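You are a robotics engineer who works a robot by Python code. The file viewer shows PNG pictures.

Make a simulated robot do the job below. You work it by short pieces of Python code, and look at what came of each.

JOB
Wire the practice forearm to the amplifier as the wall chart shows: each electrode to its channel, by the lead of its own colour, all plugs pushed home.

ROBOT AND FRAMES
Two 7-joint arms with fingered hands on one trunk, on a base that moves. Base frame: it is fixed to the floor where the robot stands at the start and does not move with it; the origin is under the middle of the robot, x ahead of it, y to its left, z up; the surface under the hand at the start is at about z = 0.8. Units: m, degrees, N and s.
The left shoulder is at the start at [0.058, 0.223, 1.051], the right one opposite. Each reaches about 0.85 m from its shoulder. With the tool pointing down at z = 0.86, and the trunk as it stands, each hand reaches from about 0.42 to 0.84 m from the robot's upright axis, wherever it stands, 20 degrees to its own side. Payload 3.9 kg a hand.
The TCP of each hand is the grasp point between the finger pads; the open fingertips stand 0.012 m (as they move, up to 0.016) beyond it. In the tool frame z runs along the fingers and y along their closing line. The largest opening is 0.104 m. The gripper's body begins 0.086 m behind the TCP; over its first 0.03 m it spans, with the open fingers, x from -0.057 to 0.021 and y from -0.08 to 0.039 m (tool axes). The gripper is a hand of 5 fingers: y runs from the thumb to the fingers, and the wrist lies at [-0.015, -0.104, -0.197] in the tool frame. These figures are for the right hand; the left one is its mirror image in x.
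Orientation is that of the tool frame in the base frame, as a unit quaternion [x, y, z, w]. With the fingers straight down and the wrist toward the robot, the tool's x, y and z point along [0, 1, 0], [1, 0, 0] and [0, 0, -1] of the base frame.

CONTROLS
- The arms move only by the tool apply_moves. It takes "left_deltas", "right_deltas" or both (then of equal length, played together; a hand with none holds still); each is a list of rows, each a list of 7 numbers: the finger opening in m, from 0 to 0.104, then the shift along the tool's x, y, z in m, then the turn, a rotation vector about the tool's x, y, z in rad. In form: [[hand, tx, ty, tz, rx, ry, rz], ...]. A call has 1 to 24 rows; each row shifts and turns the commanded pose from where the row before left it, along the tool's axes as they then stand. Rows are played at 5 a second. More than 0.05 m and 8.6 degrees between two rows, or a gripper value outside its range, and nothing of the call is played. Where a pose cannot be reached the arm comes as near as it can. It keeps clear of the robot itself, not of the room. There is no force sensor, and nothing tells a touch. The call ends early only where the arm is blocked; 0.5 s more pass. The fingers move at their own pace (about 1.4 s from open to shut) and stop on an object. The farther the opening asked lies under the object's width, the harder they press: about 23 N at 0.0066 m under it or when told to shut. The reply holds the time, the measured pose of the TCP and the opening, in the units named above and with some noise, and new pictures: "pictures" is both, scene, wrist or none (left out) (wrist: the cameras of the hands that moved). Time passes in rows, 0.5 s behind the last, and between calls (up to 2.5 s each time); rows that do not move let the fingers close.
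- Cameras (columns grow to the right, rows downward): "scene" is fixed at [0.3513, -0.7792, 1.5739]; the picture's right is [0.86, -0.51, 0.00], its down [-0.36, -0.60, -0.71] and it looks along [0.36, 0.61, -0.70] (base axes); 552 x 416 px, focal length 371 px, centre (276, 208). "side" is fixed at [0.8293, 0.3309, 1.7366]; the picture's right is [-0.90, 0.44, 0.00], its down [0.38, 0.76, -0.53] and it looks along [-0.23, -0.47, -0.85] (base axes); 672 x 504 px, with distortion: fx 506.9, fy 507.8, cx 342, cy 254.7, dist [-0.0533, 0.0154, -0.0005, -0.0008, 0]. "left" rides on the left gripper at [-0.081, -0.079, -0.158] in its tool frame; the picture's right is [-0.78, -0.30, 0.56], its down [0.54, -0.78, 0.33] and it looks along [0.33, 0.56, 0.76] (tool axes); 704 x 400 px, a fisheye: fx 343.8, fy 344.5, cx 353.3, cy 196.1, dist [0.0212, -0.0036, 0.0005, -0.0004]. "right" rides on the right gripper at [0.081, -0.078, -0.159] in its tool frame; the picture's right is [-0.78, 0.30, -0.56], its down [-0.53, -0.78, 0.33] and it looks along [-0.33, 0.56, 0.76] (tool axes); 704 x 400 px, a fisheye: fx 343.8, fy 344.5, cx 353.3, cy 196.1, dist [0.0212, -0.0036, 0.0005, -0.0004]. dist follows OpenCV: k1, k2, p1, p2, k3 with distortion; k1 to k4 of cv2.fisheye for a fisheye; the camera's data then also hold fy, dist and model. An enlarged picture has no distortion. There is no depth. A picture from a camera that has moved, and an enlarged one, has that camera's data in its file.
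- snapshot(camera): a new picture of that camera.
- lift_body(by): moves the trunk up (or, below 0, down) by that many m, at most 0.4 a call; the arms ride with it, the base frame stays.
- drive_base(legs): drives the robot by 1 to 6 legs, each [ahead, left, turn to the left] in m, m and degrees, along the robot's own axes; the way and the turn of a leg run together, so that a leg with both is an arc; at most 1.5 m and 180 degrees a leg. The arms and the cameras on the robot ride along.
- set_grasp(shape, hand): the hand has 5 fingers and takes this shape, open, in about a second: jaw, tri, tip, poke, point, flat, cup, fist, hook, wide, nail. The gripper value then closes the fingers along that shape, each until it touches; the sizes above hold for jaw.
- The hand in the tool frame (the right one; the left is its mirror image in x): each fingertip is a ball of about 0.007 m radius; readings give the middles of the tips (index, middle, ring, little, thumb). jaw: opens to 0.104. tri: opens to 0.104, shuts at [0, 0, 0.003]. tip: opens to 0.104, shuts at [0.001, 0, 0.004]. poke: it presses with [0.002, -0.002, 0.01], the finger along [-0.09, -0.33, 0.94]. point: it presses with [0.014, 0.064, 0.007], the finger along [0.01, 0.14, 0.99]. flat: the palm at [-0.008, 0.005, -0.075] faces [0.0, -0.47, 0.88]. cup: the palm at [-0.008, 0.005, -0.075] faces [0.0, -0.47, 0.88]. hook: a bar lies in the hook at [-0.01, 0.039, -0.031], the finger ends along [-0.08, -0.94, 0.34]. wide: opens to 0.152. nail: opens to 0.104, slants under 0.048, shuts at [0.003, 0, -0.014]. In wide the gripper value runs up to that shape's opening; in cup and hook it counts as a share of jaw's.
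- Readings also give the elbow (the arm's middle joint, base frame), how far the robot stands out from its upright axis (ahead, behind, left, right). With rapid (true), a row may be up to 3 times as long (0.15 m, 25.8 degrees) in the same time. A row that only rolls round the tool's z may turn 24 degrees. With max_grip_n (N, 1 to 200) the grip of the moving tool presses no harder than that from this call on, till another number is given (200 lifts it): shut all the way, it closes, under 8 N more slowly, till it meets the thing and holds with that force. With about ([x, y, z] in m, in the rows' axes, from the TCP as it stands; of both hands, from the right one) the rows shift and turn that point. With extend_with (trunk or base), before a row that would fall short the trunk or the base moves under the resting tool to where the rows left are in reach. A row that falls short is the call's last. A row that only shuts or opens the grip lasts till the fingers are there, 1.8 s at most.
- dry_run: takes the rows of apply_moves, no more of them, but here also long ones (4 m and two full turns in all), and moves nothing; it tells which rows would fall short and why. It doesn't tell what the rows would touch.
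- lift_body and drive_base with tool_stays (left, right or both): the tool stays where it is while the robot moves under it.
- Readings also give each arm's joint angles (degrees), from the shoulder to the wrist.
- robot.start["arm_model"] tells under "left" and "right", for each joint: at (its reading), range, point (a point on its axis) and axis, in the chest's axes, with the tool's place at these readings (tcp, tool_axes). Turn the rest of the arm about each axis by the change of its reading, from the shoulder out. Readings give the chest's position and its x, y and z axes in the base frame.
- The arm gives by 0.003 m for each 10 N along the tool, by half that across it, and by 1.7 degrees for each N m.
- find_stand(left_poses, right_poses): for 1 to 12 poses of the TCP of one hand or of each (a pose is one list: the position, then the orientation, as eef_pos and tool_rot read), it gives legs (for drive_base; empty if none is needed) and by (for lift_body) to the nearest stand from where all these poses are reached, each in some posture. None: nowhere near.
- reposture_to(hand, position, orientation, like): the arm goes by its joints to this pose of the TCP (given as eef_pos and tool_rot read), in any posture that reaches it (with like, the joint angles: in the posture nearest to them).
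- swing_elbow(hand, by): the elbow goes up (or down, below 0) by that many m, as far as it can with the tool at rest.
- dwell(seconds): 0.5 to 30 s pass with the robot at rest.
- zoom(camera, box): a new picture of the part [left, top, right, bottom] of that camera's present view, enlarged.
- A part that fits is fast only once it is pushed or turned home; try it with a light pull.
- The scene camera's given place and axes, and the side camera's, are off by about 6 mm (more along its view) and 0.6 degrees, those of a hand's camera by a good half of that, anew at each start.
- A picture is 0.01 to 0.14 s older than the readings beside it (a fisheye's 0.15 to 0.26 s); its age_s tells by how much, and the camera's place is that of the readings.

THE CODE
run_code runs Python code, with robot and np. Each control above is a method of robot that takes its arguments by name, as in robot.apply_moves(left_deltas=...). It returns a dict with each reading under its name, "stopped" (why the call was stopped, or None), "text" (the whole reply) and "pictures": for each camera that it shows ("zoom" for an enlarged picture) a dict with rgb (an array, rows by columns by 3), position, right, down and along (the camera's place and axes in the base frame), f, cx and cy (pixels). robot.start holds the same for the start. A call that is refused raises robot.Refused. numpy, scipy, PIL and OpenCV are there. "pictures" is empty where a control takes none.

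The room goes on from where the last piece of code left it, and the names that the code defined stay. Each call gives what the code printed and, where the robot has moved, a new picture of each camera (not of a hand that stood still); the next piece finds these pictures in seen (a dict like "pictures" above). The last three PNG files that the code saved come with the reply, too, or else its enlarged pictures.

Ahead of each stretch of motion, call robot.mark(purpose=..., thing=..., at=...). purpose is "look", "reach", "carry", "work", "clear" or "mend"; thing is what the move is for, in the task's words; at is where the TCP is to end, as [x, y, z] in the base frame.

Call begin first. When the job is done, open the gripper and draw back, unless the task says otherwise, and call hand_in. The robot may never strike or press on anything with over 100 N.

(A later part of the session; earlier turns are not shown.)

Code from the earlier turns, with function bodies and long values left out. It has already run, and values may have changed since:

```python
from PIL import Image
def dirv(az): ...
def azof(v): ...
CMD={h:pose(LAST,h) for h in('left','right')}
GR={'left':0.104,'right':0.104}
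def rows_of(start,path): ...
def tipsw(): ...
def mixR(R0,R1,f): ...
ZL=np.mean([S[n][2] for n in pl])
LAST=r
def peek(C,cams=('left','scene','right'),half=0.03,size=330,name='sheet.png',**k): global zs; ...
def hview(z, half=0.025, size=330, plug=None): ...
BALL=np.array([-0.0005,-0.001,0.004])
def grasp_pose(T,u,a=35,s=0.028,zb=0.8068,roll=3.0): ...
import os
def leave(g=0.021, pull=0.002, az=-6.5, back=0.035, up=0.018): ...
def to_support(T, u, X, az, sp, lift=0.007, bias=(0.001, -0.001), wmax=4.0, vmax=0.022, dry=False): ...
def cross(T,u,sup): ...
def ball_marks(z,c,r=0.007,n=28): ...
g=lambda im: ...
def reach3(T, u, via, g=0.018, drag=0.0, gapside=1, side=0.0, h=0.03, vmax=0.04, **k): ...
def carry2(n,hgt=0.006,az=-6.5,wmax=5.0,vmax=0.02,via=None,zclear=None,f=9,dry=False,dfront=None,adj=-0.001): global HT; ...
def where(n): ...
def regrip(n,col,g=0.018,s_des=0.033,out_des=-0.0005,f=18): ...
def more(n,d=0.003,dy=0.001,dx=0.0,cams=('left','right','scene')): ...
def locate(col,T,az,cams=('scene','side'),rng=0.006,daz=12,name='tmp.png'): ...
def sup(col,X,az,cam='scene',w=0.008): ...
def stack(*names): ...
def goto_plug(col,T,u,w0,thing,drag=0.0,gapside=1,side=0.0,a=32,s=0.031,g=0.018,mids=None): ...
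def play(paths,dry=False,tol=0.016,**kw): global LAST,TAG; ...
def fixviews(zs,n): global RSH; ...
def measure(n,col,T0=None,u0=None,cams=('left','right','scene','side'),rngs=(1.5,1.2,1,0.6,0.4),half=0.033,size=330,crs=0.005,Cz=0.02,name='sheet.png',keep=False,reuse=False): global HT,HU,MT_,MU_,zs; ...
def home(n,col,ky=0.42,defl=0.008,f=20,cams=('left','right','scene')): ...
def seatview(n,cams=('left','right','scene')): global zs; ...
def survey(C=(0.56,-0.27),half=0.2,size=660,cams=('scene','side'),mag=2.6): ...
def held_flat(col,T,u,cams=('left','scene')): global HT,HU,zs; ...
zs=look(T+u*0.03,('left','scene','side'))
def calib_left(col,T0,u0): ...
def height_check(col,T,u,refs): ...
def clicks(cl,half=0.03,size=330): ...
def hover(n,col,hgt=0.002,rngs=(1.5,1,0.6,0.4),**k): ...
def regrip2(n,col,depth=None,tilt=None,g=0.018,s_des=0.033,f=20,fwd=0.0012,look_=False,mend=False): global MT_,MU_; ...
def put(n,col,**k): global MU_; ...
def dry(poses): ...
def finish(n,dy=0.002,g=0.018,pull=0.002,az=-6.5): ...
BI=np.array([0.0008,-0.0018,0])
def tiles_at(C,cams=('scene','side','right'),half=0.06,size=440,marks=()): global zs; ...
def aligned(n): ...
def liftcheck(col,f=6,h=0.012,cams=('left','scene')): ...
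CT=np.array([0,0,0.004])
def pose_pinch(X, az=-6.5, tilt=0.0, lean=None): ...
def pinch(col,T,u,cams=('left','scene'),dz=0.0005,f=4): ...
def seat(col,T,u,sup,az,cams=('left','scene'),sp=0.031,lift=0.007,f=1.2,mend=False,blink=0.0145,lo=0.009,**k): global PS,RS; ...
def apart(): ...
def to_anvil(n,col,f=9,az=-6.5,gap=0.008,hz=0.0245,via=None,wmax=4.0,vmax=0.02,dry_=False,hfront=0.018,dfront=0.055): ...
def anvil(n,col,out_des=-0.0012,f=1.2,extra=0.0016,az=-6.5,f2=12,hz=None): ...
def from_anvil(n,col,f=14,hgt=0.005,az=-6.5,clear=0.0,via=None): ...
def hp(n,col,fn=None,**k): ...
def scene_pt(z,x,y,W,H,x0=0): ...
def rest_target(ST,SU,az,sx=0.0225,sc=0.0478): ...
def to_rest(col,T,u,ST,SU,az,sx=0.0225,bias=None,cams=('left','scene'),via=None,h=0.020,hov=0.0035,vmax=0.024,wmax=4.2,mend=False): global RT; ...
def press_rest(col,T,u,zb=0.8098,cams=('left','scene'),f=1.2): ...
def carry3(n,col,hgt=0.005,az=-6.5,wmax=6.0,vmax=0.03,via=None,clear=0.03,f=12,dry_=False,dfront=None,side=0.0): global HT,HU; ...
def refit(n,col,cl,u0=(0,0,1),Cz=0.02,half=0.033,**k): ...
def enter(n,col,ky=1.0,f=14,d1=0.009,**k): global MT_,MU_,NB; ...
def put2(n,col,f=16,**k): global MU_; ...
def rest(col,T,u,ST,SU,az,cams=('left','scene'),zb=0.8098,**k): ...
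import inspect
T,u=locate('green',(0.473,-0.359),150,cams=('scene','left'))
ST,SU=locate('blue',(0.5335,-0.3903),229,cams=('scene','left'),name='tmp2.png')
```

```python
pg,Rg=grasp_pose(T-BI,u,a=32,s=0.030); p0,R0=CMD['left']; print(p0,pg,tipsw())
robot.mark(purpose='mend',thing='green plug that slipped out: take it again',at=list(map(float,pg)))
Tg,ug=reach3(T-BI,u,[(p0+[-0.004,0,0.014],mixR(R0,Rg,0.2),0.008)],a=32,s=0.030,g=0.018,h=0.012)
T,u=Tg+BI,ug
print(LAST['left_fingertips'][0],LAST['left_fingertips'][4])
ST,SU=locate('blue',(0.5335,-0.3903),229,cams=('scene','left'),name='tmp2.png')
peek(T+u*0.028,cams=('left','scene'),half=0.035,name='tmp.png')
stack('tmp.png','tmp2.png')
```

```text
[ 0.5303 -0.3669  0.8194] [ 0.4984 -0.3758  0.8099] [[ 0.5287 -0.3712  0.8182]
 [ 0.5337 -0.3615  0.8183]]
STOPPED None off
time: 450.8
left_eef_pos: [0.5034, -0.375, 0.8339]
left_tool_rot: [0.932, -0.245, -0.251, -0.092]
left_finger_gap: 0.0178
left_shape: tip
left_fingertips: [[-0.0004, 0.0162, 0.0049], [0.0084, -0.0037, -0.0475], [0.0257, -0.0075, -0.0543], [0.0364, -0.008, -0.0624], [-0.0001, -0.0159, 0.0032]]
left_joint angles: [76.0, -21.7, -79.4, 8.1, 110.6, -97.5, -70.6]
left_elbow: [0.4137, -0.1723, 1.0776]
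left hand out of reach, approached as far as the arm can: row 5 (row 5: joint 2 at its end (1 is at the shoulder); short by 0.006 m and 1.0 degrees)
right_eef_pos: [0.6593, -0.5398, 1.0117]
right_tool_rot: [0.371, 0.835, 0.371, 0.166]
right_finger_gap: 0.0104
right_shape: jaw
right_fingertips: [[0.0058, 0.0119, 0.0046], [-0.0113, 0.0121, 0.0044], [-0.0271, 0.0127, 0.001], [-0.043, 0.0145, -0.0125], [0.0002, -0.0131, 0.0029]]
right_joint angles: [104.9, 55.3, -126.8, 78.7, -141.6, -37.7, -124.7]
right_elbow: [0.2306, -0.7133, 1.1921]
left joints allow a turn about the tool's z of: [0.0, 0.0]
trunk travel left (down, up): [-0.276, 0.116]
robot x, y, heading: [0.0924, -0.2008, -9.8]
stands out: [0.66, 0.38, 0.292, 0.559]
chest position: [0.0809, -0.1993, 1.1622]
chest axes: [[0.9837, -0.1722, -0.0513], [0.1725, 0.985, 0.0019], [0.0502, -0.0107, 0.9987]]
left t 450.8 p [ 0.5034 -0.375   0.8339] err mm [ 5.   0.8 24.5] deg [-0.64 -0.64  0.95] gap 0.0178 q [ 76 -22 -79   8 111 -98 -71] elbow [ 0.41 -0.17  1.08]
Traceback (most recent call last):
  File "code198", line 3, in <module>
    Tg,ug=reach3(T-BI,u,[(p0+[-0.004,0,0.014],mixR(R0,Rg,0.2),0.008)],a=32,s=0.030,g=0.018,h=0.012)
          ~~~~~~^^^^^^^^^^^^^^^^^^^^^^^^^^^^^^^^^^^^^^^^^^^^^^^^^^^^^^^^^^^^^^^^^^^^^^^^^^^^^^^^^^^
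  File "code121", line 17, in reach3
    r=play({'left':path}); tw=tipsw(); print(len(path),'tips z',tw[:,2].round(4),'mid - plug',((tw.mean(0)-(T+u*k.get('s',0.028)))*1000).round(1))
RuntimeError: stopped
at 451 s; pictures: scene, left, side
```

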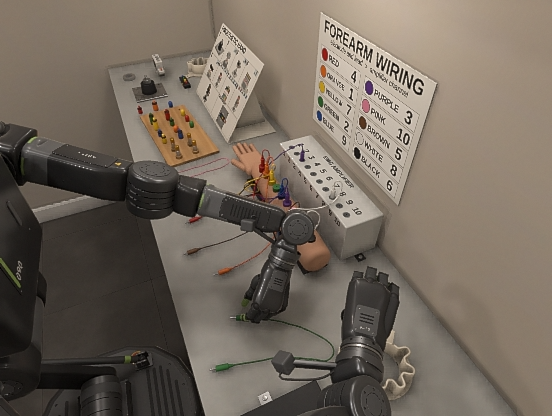

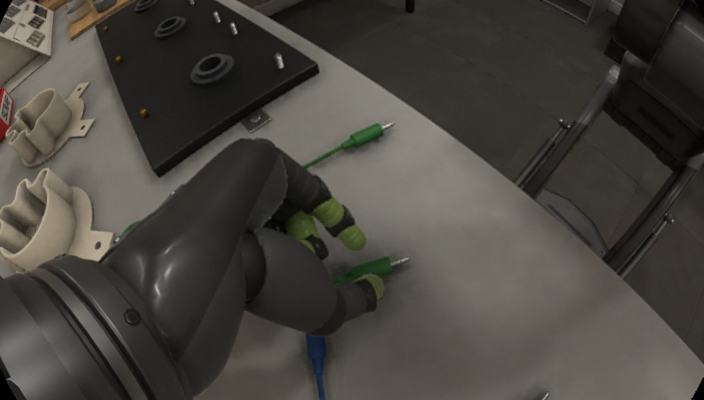

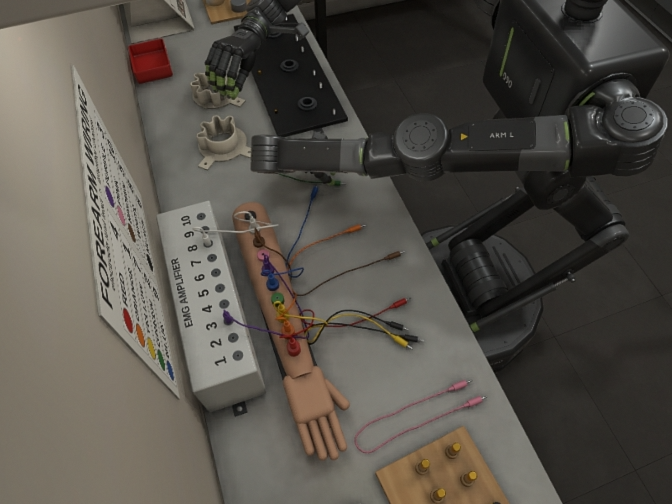

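```python
print(CMD['left'][0],GR)
T,u=locate('green',(0.472,-0.3597),149,cams=('scene','left'))
ST,SU=locate('blue',(0.5335,-0.3903),229,cams=('scene','side','left'),name='tmp2.png')
stack('tmp.png','tmp2.png')
for a in (20,26,32,38,44):
  for daz in (0,4):
    pg,Rg=grasp_pose(T-BI,-dirv(azof(-u)+daz),a=a,s=0.030)
    t=robot.dry_run(left_deltas=rows_of(CMD['left'],[(pg+[0,0,0.01],Rg,0.018),(pg-[0,0,0.002],Rg,0.018)]))['text']; print(a,daz,t[:300])
```

```text
[ 0.5034 -0.375   0.8339] {'left': 0.018, 'right': 0.01}
lying green tip [ 0.472  -0.3598  0.8052] az 149.1 score 0.89 [[5, 15, 8, 3], [16, 6, 8, 4]] [0.1, 1.4]
lying blue tip [ 0.5338 -0.39    0.8055] az 230.0 score 0.75 [[0, 4, 0, 0], [4, 7, 8, 5], [6, 0, 6, 0]] [0.0, 0.0, 0.4]
20 0 every row is in reach
left fingertips at the last pose, as now bent (base frame): [[0.488, -0.388, 0.804], [0.518, -0.387, 0.85], [0.536, -0.393, 0.852], [0.547, -0.399, 0.855], [0.505, -0.361, 0.807]]
20 4 every row is in reach
left fingertips at the last pose, as now bent (base frame): [[0.49, -0.387, 0.804], [0.519, -0.383, 0.851], [0.538, -0.388, 0.853], [0.55, -0.393, 0.856], [0.505, -0.358, 0.807]]
26 0 every row is in reach
left fingertips at the last pose, as now bent (base frame): [[0.488, -0.388, 0.804], [0.522, -0.389, 0.848], [0.54, -0.395, 0.848], [0.551, -0.401, 0.849], [0.505, -0.361, 0.807]]
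26 4 every row is in reach
left fingertips at the last pose, as now bent (base frame): [[0.49, -0.387, 0.804], [0.524, -0.385, 0.848], [0.542, -0.39, 0.848], [0.554, -0.395, 0.849], [0.505, -0.358, 0.807]]
32 0 left hand would fall short: row 1 (row 1: the arm is stretched; short by 0.008 m and 1.0 degrees; the last pose is in reach with the trunk moved by -0.15 m; with extend_with the robot looks for a place from which the rows are in reach)
left fingertips at the last pose, as now bent (base frame): [[0.
32 4 every row is in reach
left fingertips at the last pose, as now bent (base frame): [[0.49, -0.387, 0.804], [0.528, -0.387, 0.844], [0.546, -0.392, 0.842], [0.558, -0.397, 0.843], [0.505, -0.358, 0.807]]
38 0 left hand would fall short: row 1, 2 (row 1: joint 2 at its end (1 is at the shoulder); short by 0.015 m and 7.0 degrees; the last pose is in reach with the trunk moved by -0.15 m; with extend_with the robot looks for a place from which the rows are in reach)
left fingertips at the last pose, as now
38 4 left hand would fall short: row 1, 2 (row 1: the arm is stretched; short by 0.014 m and 8.0 degrees; the last pose is in reach with the trunk moved by -0.15 m; with extend_with the robot looks for a place from which the rows are in reach)
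left fingertips at the last pose, as now bent (base frame): [
44 0 left hand would fall short: row 1, 2 (row 1: joint 2 at its end (1 is at the shoulder); short by 0.015 m and 14.0 degrees; the last pose is in reach with the trunk moved by -0.2 m; with extend_with the robot looks for a place from which the rows are in reach)
left fingertips at the last pose, as now
44 4 left hand would fall short: row 1, 2 (row 1: joint 2 at its end (1 is at the shoulder); short by 0.015 m and 14.0 degrees; the last pose is in reach with the trunk moved by -0.15 m; with extend_with the robot looks for a place from which the rows are in reach)
left fingertips at the last pose, as no
at 451 s; pictures: scene, side, sheet.png
```

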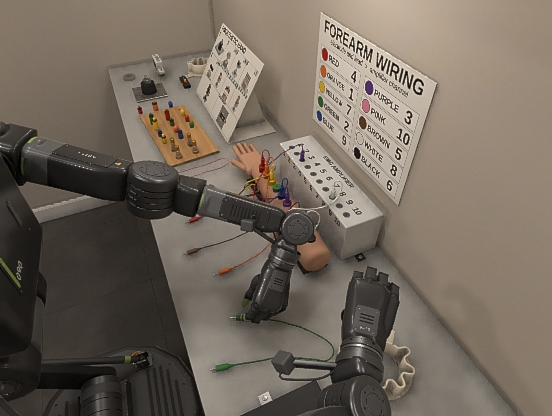

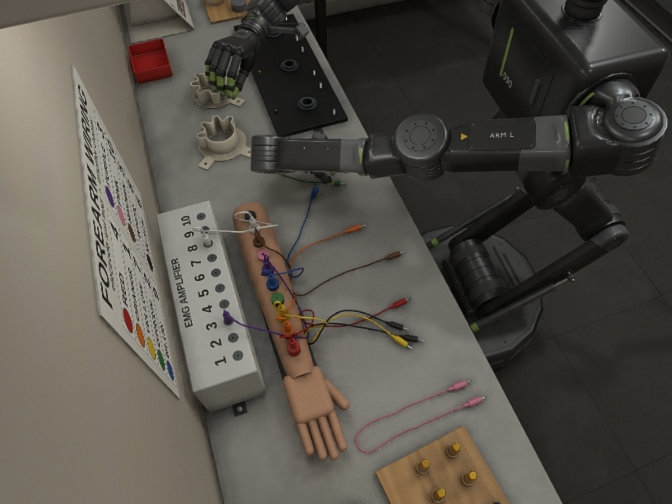

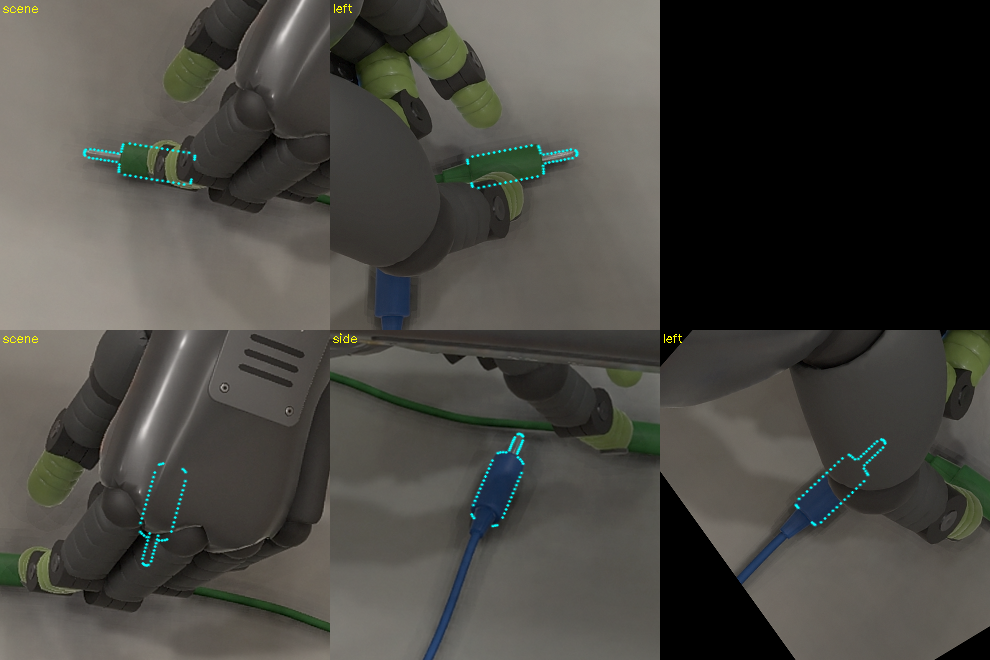

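```python
pg,Rg=grasp_pose(T-BI,-dirv(azof(-u)+1.5),a=28,s=0.030); up=np.array([0,0,1.]); p0,R0=CMD['left']
path=[(pg+up*0.015+(p0-pg)*[0.3,0.3,0],mixR(R0,Rg,0.7),0.018)]+[(pg+up*dz,Rg,0.018) for dz in (0.007,0.0025,0,-0.0008)]
if dry([(p,R) for p,R,_ in path]):
    robot.mark(purpose='mend',thing='green plug that slipped out: take it again',at=list(map(float,pg)))
    play({'left':path}); tw=tipsw(); print(tw,'mid - plug',((tw.mean(0)-(T-BI+u*0.03))*1000).round(1))
peek(T+u*0.028,cams=('left','scene'),half=0.035)
```

```text
every row is in reach

left t 452.0 p [ 0.4981 -0.3773  0.8119] err mm [-0.7 -2.5  2.7] deg [-0.2  -0.12 -0.22] gap 0.0183 q [ 72 -13 -80  27 110 -90 -64] elbow [ 0.43 -0.13  1.05]
[[ 0.4893 -0.3896  0.8078]
 [ 0.5046 -0.3626  0.8099]] mid - plug [ 0.  -2.7  3.5]
at 452 s; pictures: scene, left, side, sheet.png
```

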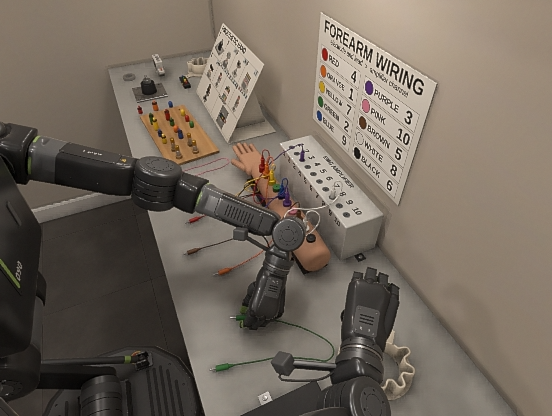

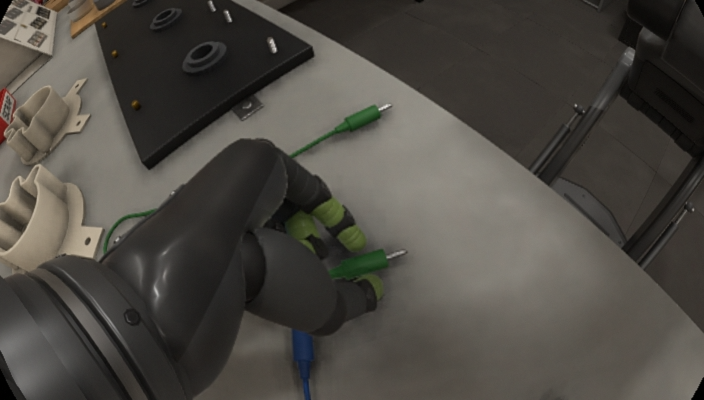

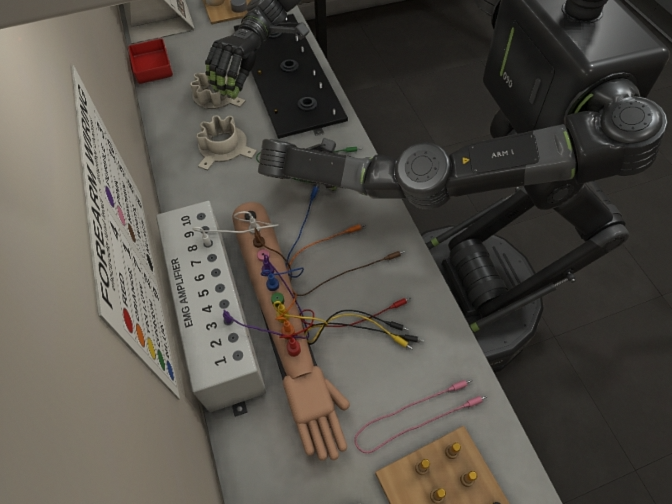

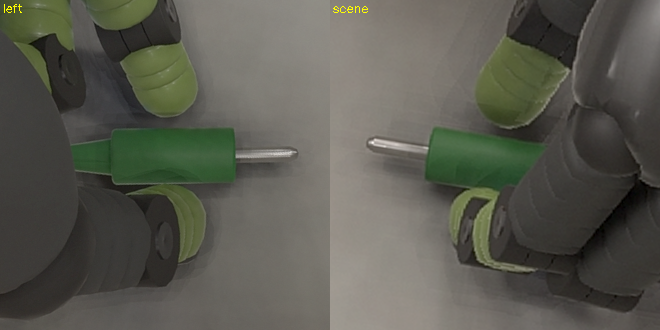

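```python
r=robot.snapshot(camera='left'); print(r['text'][:600]); print(CMD['left'][0]); print(BALL,CT)
```

```text
taken
[ 0.4988 -0.3748  0.8092]
[-0.0005 -0.001   0.004 ] [0.    0.    0.004]
at 452 s; pictures: none, as the robot has not moved
```

```python
T,u=pinch('green',T,u,dz=0.0008); print(LAST['left_fingertips'][0],LAST['left_fingertips'][4])
```

```text
left t 453.4 p [ 0.4968 -0.3763  0.8114] err mm [-2.  -1.5  3. ] deg [-0.2  -0.12 -0.22] gap 0.0165 q [ 72 -13 -80  26 110 -90 -64] elbow [ 0.43 -0.13  1.05]
[[14, 7, 12, 5], [7, 9, 8, 2]] T [ 0.4718 -0.3603  0.8053] az 147.5 pinch at 27.9 off [1.8 0.4 3.3] apart 23.4 z [0.8081 0.8111]
[-0.0005, 0.0108, 0.0034] [-0.0011, -0.0125, 0.0016]
at 453 s; pictures: scene, side, sheet.png
```

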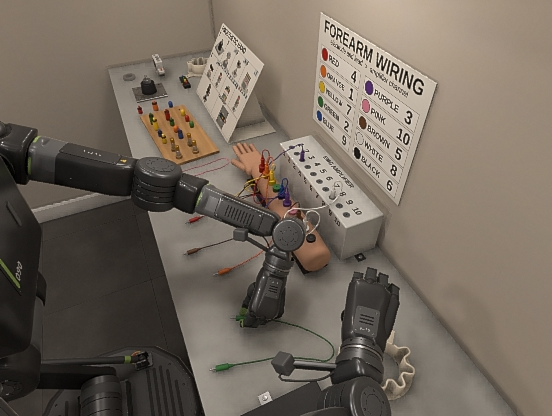

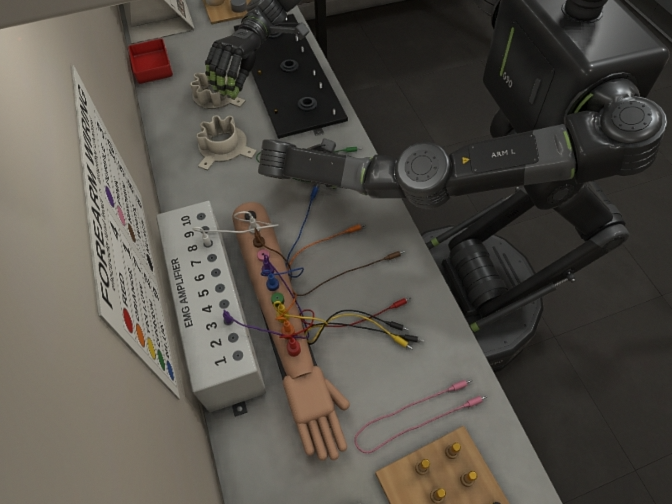

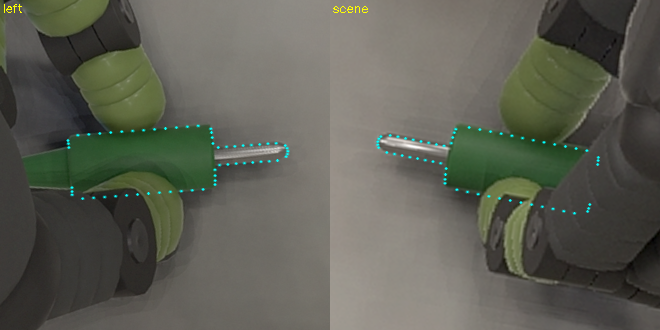

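```python
p0,R0=CMD['left']; robot.mark(purpose='mend',thing='green plug: tips down to the bench',at=list(map(float,p0-[0,0,0.003])))
play({'left':[(p0+np.array([0.0012,0.0008,-0.0035])*k,R0,0.0) for k in (0.4,0.75,1,1)]},max_grip_n=1.2)
print(LAST['left_fingertips'][0],LAST['left_fingertips'][4])
T,u=held_flat('green',T,u)
```

```text
left t 454.6 p [ 0.4996 -0.3765  0.8106] err mm [-0.4 -2.5  5.7] deg [-0.38  0.04 -0.16] gap 0.0162 q [ 72 -14 -80  24 110 -90 -65] elbow [ 0.43 -0.13  1.06]
[-0.0015, 0.0123, 0.0024] [0.0004, -0.0119, 0.0015]
[[15, 7, 13, 4], [9, 7, 8, 1]] T [ 0.4729 -0.3595  0.8052] az 146.8 pinch at 28.4 off [ 1.5 -0.8  2.7] apart 24.3 z [0.8086 0.8096]
at 455 s; pictures: scene, side, sheet.png
```

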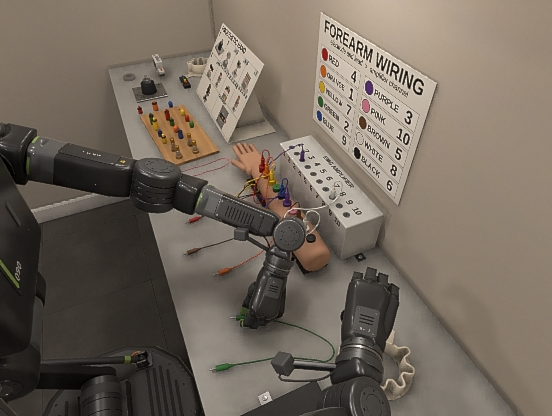

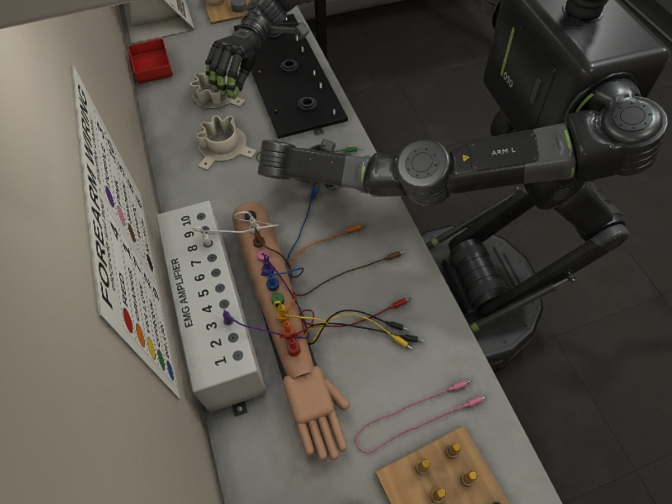

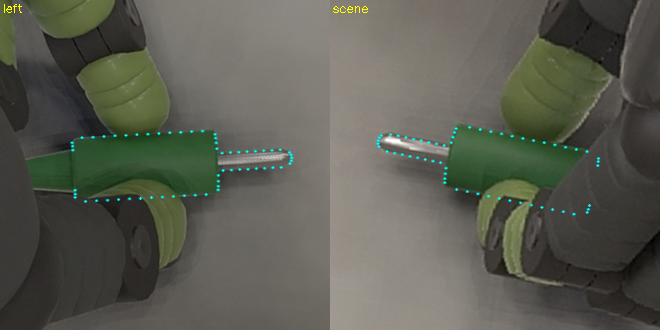

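```python
src=inspect.getsource(to_rest).replace("mend=False):","mend=False,f=5,pre=None):").replace("max_grip_n=6","max_grip_n=f").replace("path=[(p0+zz*0.0055,R0,0.0)]+","path=(pre or [])+[(p0+zz*0.0055,R0,0.0)]+")
import linecache
def redef(src,name):
    fn='<redef %s %d>'%(name,len(linecache.cache)); linecache.cache[fn]=(len(src),None,src.splitlines(True),fn); exec(compile(src,fn,'exec'),globals())
redef(src,'to_rest')
p0,R0=CMD['left']
play({'left':[(p0+np.array([-0.0006,-0.0008,0.0025]),R0,0.0)]*2},max_grip_n=4)
print(LAST['left_fingertips'][0],LAST['left_fingertips'][4])
T,u=held_flat('green',T,u)
```

```text
left t 455.3 p [ 0.4996 -0.3768  0.8111] err mm [ 0.2 -2.   3.7] deg [-0.17 -0.13 -0.11] gap 0.012 q [ 72 -14 -80  25 110 -90 -64] elbow [ 0.43 -0.13  1.06]
[-0.0006, 0.0107, 0.0024] [-0.0009, -0.0118, 0.0028]
[[15, 5, 11, 3], [7, 8, 8, 2]] T [ 0.4726 -0.3598  0.8053] az 147.2 pinch at 28.2 off [ 1.8 -0.   3.2] apart 22.5 z [0.8087 0.8096]
at 455 s; pictures: scene, left, side, sheet.png
```

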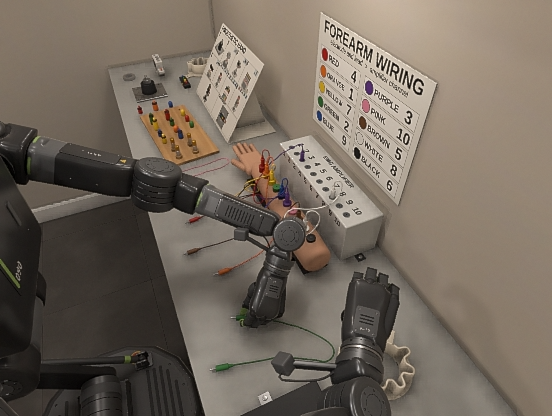

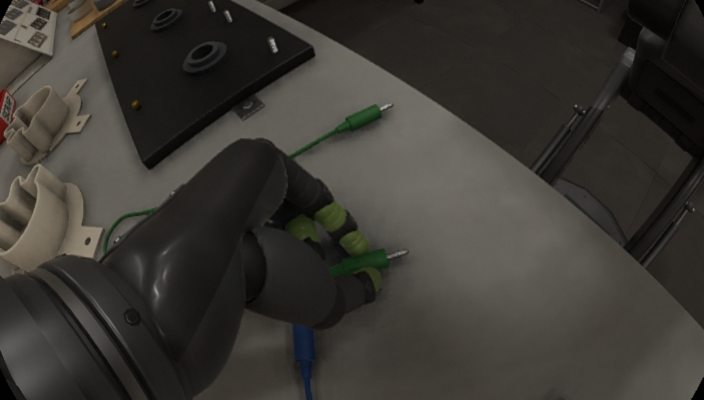

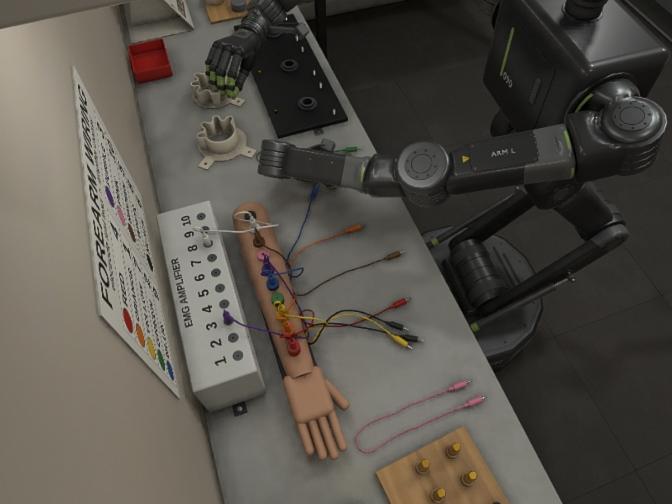

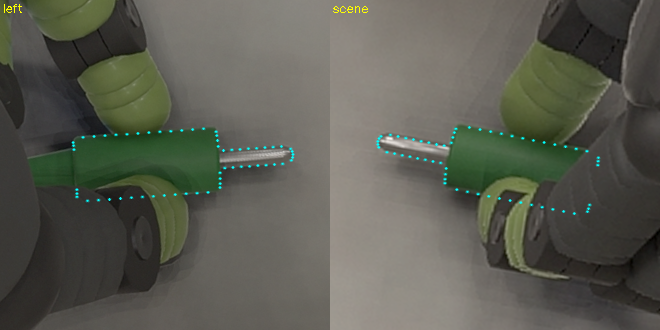

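```python
p0,R0=CMD['left']
play({'left':[(p0,R0,0.017),(p0-[0,0,0.0005],R0,0.017)]})
print(LAST['left_fingertips'][0],LAST['left_fingertips'][4],tipsw()[:,2])
peek(T+u*0.028,cams=('left','scene'),half=0.03)
```

```text
left t 456.7 p [ 0.4999 -0.3763  0.8108] err mm [ 0.5 -1.5  3.9] deg [-0.17 -0.13 -0.11] gap 0.017 q [ 72 -14 -80  25 110 -90 -64] elbow [ 0.43 -0.13  1.06]
[-0.0016, 0.0121, 0.0028] [-0.0009, -0.0152, 0.0023] [0.8085 0.81  ]
at 457 s; pictures: scene, left, side, sheet.png
```

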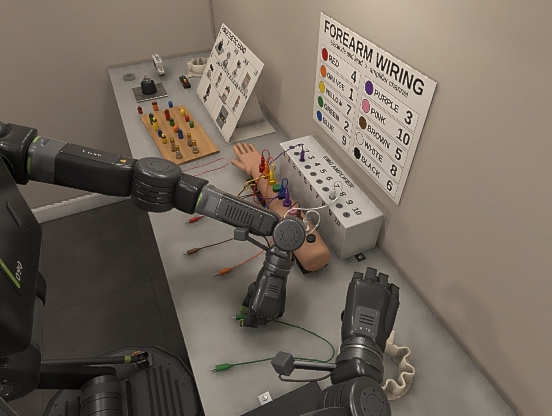

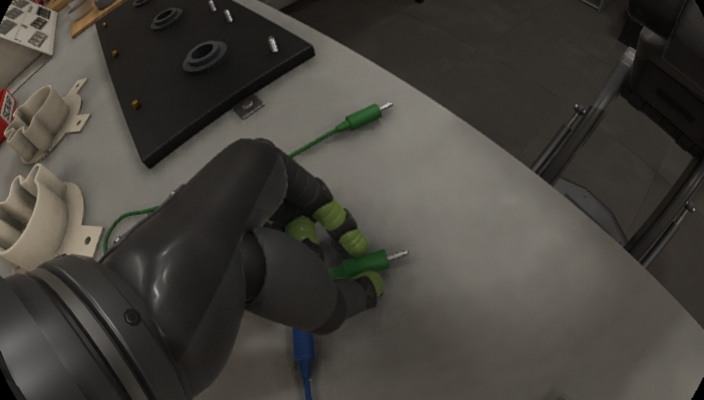

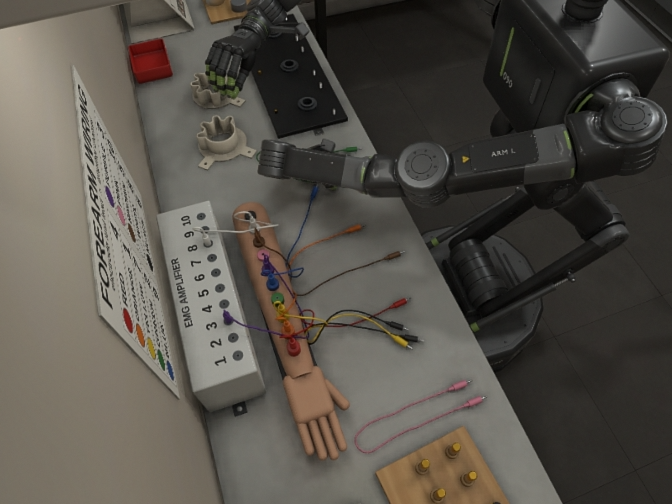

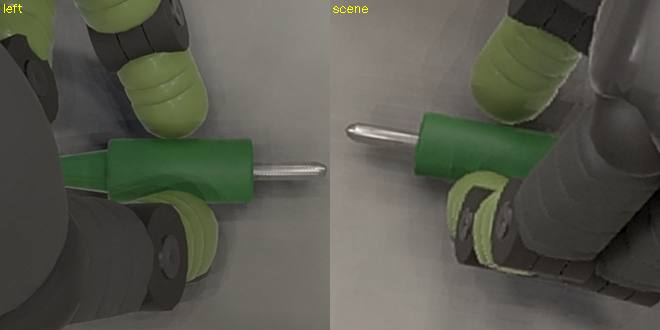

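```python
p0,R0=CMD['left']
play({'left':[(p0+[0,0,0.0008],R0,0.011),(p0+[0,0,0.0012],R0,0.0),(p0+[0,0,0.0012],R0,0.0)]},max_grip_n=4)
print(LAST['left_fingertips'][0],LAST['left_fingertips'][4])
T,u=held_flat('green',T,u)
```

```text
left t 457.7 p [ 0.4996 -0.377   0.8111] err mm [ 0.2 -2.2  3. ] deg [-0.11  0.09 -0.09] gap 0.0123 q [ 72 -14 -80  25 110 -90 -64] elbow [ 0.43 -0.13  1.05]
[-0.0009, 0.0103, 0.0031] [0.0, -0.0123, 0.0023]
[[14, 3, 11, 5], [6, 9, 8, 2]] T [ 0.4731 -0.3592  0.8052] az 146.2 pinch at 28.3 off [1.7 0.  3.2] apart 22.6 z [0.8083 0.8097]
at 458 s; pictures: scene, left, side, sheet.png
```

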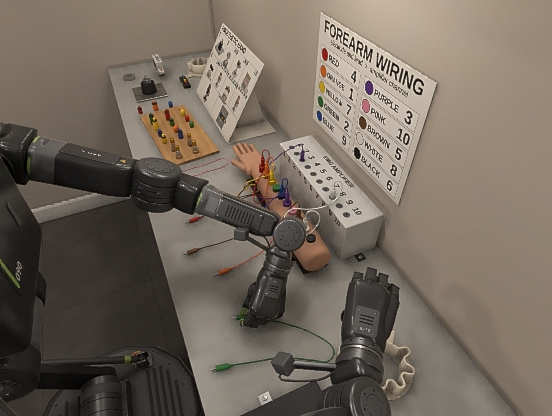

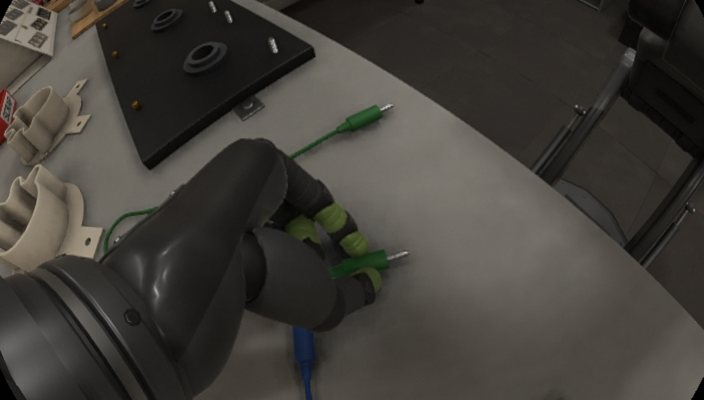

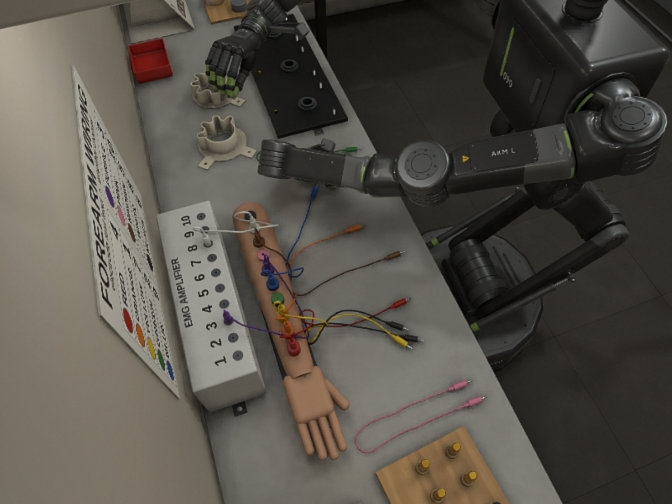

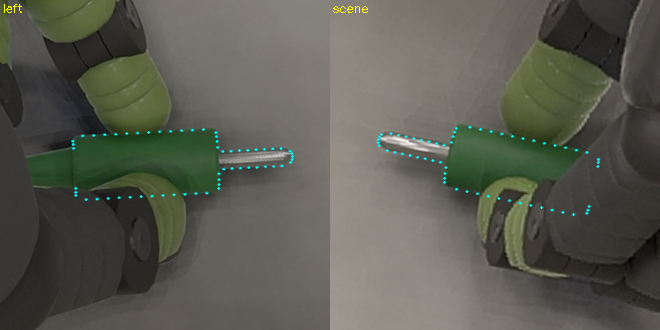

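```python
T,u=to_rest('green',T,u,ST,SU,158,h=0.017,vmax=0.012,wmax=3.6,f=5,bias=(0.0005,-0.0015,0.0015))
print(LAST['left_fingertips'][0],LAST['left_fingertips'][4])
```

```text
left t 460.1 p [ 0.5307 -0.3635  0.8183] err mm [-0.4  1.1  0.7] deg [ 0.42 -0.25 -0.23] gap 0.012 q [ 73   5 -82  59 105 -69 -48] elbow [ 0.46 -0.03  1.04]
[[11, 7, 11, 3], [4, 8, 7, 1]] voff [1.1, 0.0]
in hand [-22.6  -1.8  20.7] [ 0.865  0.052 -0.499] lean 30.0 pinch at 28.0 off [2.3 0.  4. ] tips apart 22.4
relief off target [0.6 2.3 2.1] pitch 16.2 az 159.0
[-0.0006, 0.0108, 0.0035] [-0.0007, -0.0116, 0.0021]
at 460 s; pictures: scene, left, side, sheet.png
```

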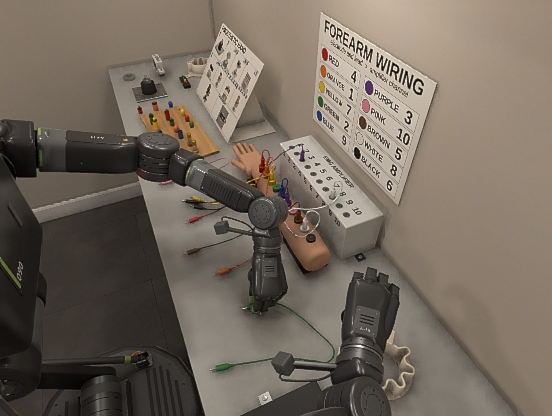

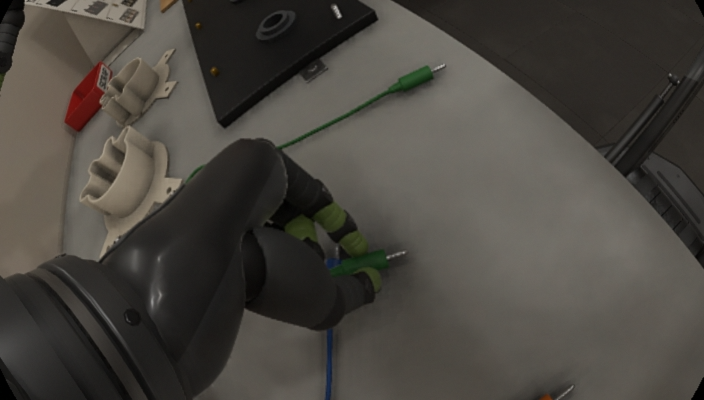

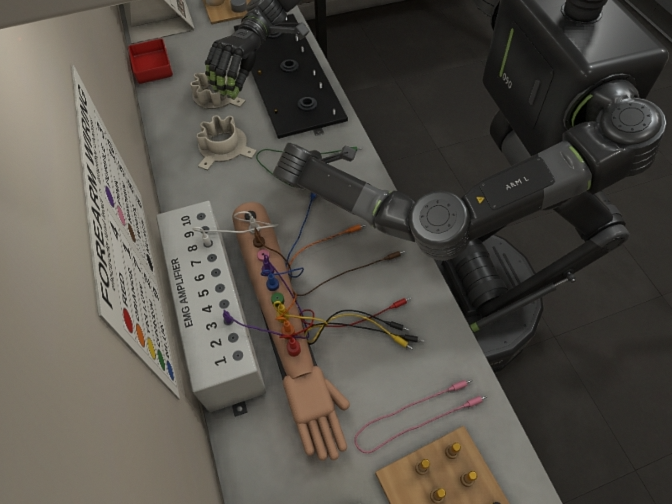

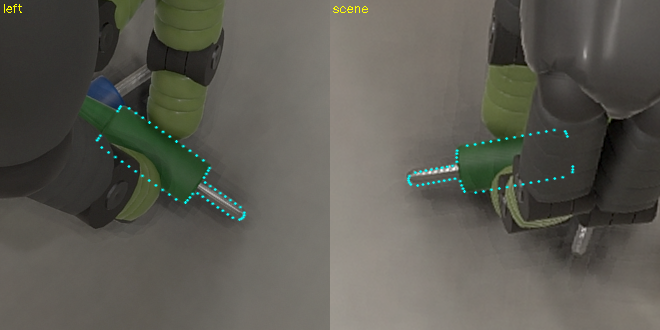

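```python
T,u=press_rest('green',T,u,zb=0.8094)
```

```text
down 7.1
left t 461.5 p [ 0.529  -0.3663  0.8116] err mm [-1.7 -0.1  1.1] deg [ 0.31 -0.11 -0.32] gap 0.0092 q [ 72   5 -82  58 104 -69 -48] elbow [ 0.46 -0.03  1.04]
[-0.0015, 0.011, 0.0034] [-0.0007, -0.0131, 0.003] z [0.8082 0.8093]
[[14, 7, 11, 2], [5, 8, 8, 3]] voff [0.7, 0.0]
in hand [-24.2  -2.3  16.2] [ 0.886  0.041 -0.462] lean 27.5 pinch at 26.5 off [ 0.4 -0.1  0.8] tips apart 24.1
pitch 14.0, heights [4.5, 7.9, 12.3]
at 462 s; pictures: scene, left, side, sheet.png
```

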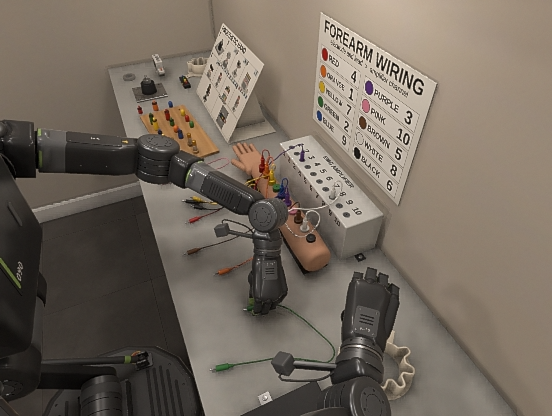

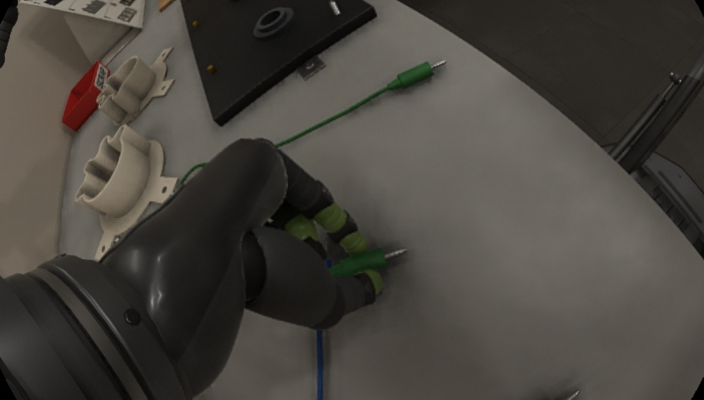

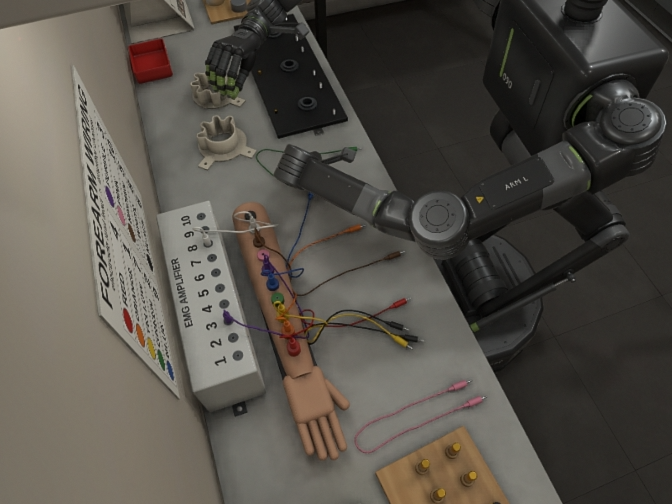

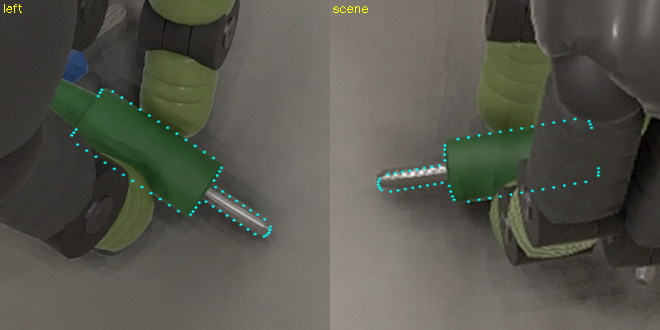

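```python
T,u=carry3('green','green')
```

```text
left t 466.8 p [ 0.7376 -0.1079  0.9253] err mm [-2.3 -0.   1.2] deg [ 0.39 -0.41 -0.08] gap 0.0111 q [ 71  56 -85  97  51 -10 -44] elbow [0.38 0.24 1.09]
22 [-0.0009, 0.0101, 0.0028] [-0.0002, -0.0117, 0.0033]
L [-1.7 -3.1  0.4] 0.28 0.27 NO | R [ 2.4 -0.5  2.2] 0.31 0.27 NO | 
inliers [[11, 16, 10, 5], [5, 1, 9, 3], [5, 5, 2, 2], [14, 8, 4, 3]] voff [0.49, 0.68, 0.06, 0.05]
in hand lean 26.3 skew 3.1 pinch at 27.9 out 0.3 | TIP-HOLE mm [-1.68  1.24  5.87] tilt deg [ 0.7 -0.8] tool-CMD [-1.5 -0.1  1.6]
at 467 s; pictures: scene, left, side, sheet.png
```

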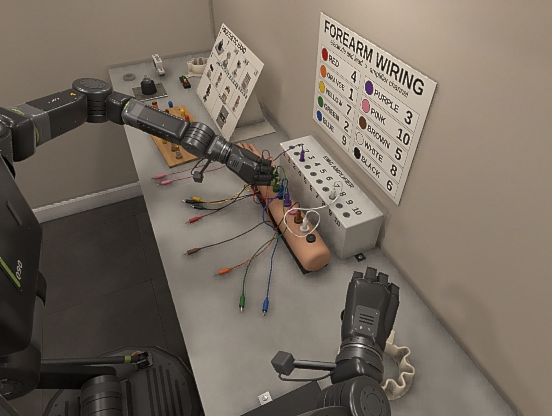

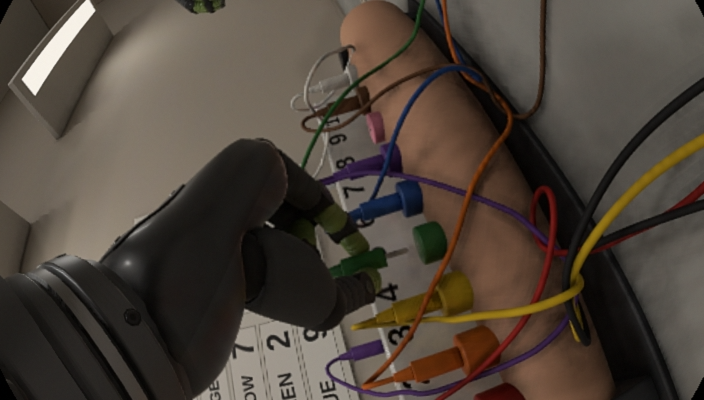

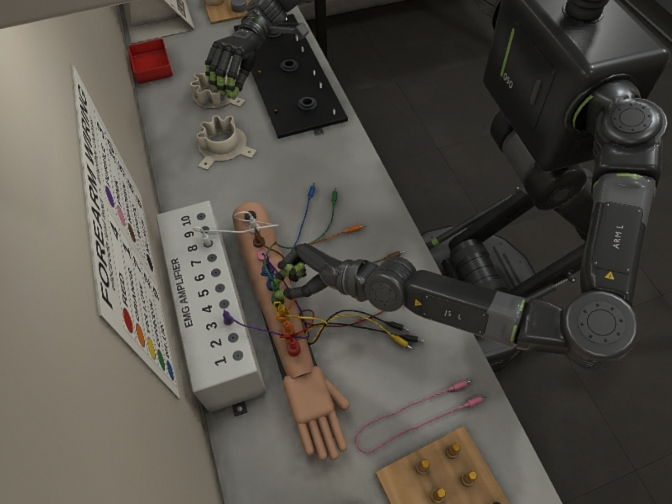

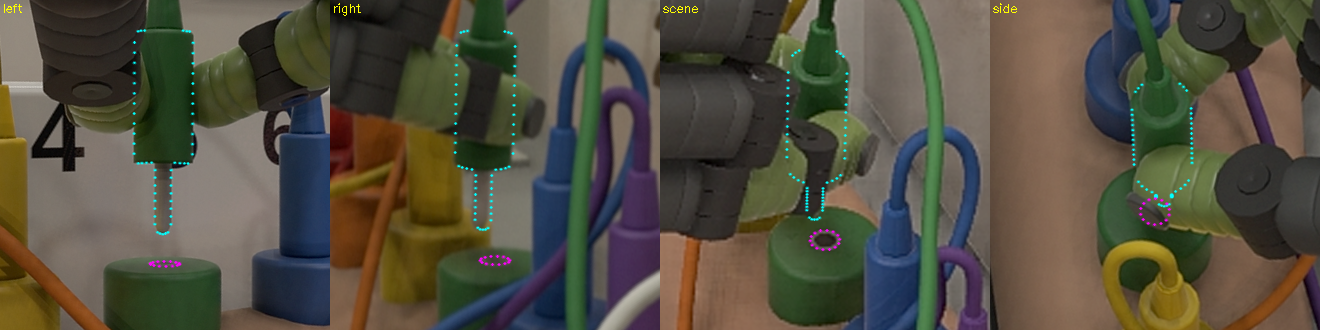

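```python
put2('green','green')
```

```text
left t 468.9 p [ 0.741  -0.1103  0.9124] err mm [-0.4 -2.6  3.2] deg [ 0.24 -0.29 -0.07] gap 0.01 q [ 69  55 -84  96  49  -8 -44] elbow [0.39 0.24 1.08]
[-0.0009  0.0101  0.0028] [ 0.0001 -0.0107  0.0018] apart 20.8
L [-1.3 -1.7 -3.5] 0.48 0.46 NO | R [ 2.3 -0.6  2. ] 0.20 0.17 NO | 
inliers [[12, 12, 11, 0], [5, 9, 2, 4], [5, 7, 4, 2], [3, 8, 3, 1]] voff [0.52, 0.18, 0.06, 0.04]
in hand lean 26.7 skew 3.9 pinch at 26.8 out 1.3 | TIP-HOLE mm [ 0.42  0.17 -6.45] tilt deg [-0.1 -0.7] tool-CMD [-2.2 -0.6  3. ]
shift [-1.9  2.6  5.7] unload [ 2.  -2.6  2.8]
left t 472.0 p [ 0.7416 -0.1087  0.92  ] err mm [ 0.2 -1.   2.3] deg [ 0.25 -0.13 -0.07] gap 0.0073 q [ 70  56 -84  96  50  -8 -44] elbow [0.39 0.24 1.08]
[-0.0017  0.0114  0.0044] [-0.0005 -0.01    0.0023] apart 21.5
left t 473.4 p [ 0.7392 -0.1085  0.9113] err mm [-2.2 -3.8  8.6] deg [-0.17 -0.63 -0.29] gap 0.0074 q [ 68  55 -84  95  49  -6 -44] elbow [0.38 0.24 1.08]
D 15.0 [-0.0017, 0.0114, 0.0044] [0.0014, -0.0084, 0.0015]
at 473 s; pictures: scene, left, side, sheet.png
```

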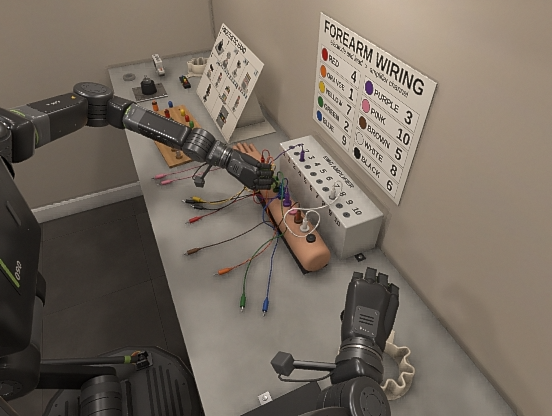

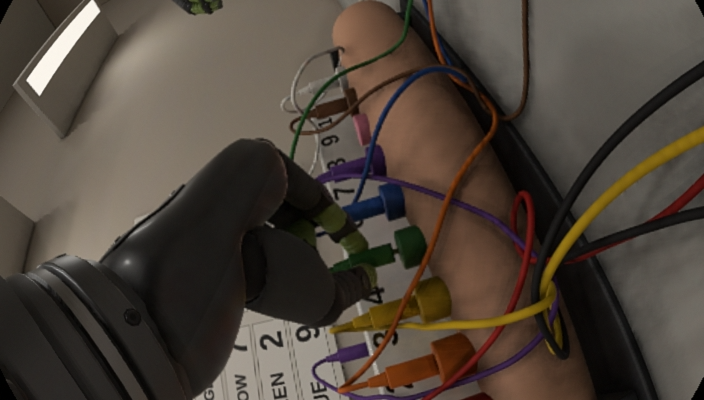

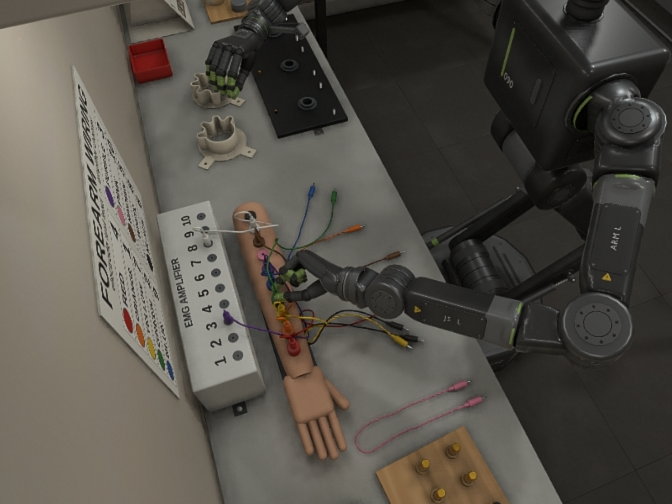

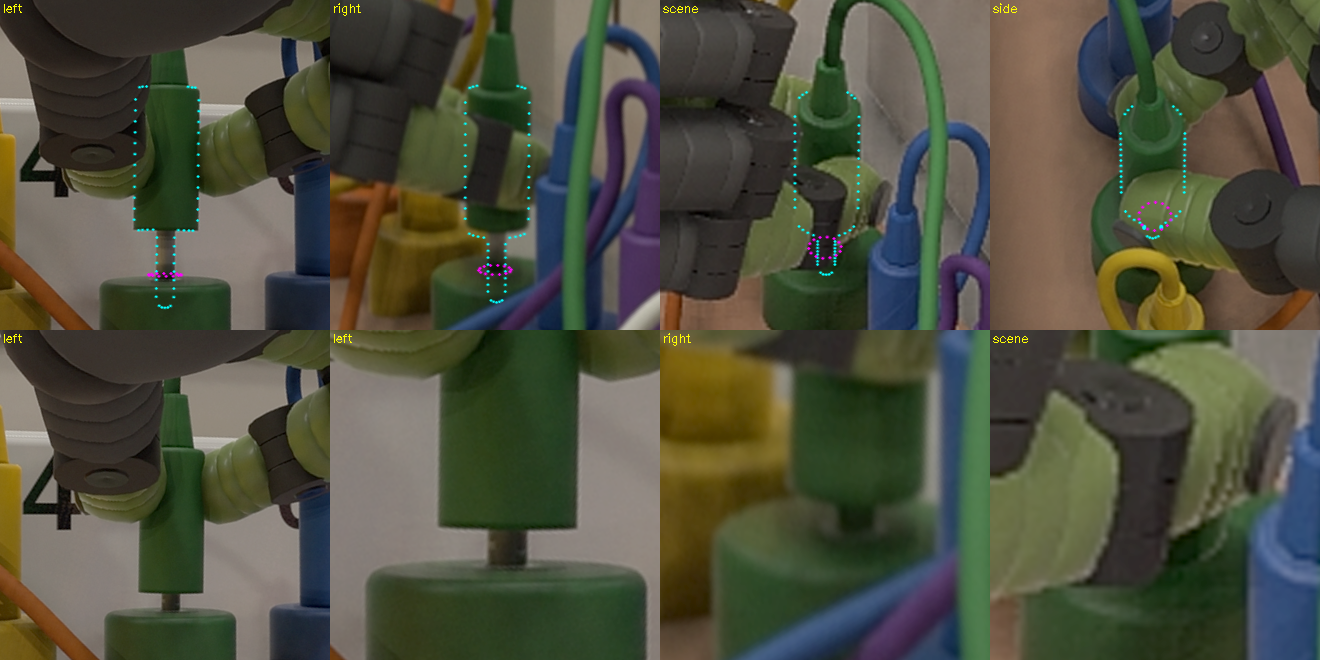

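```python
more('green')
```

```text
left t 474.1 p [ 0.7396 -0.1072  0.9105] err mm [-1.8 -3.5 10.8] deg [-0.18 -0.79 -0.29] gap 0.0074 q [ 68  55 -84  95  49  -6 -44] elbow [0.38 0.24 1.08]
[-0.0017, 0.0114, 0.0044] [0.0014, -0.0084, 0.0015]
at 474 s; pictures: scene, side, sheet.png
```

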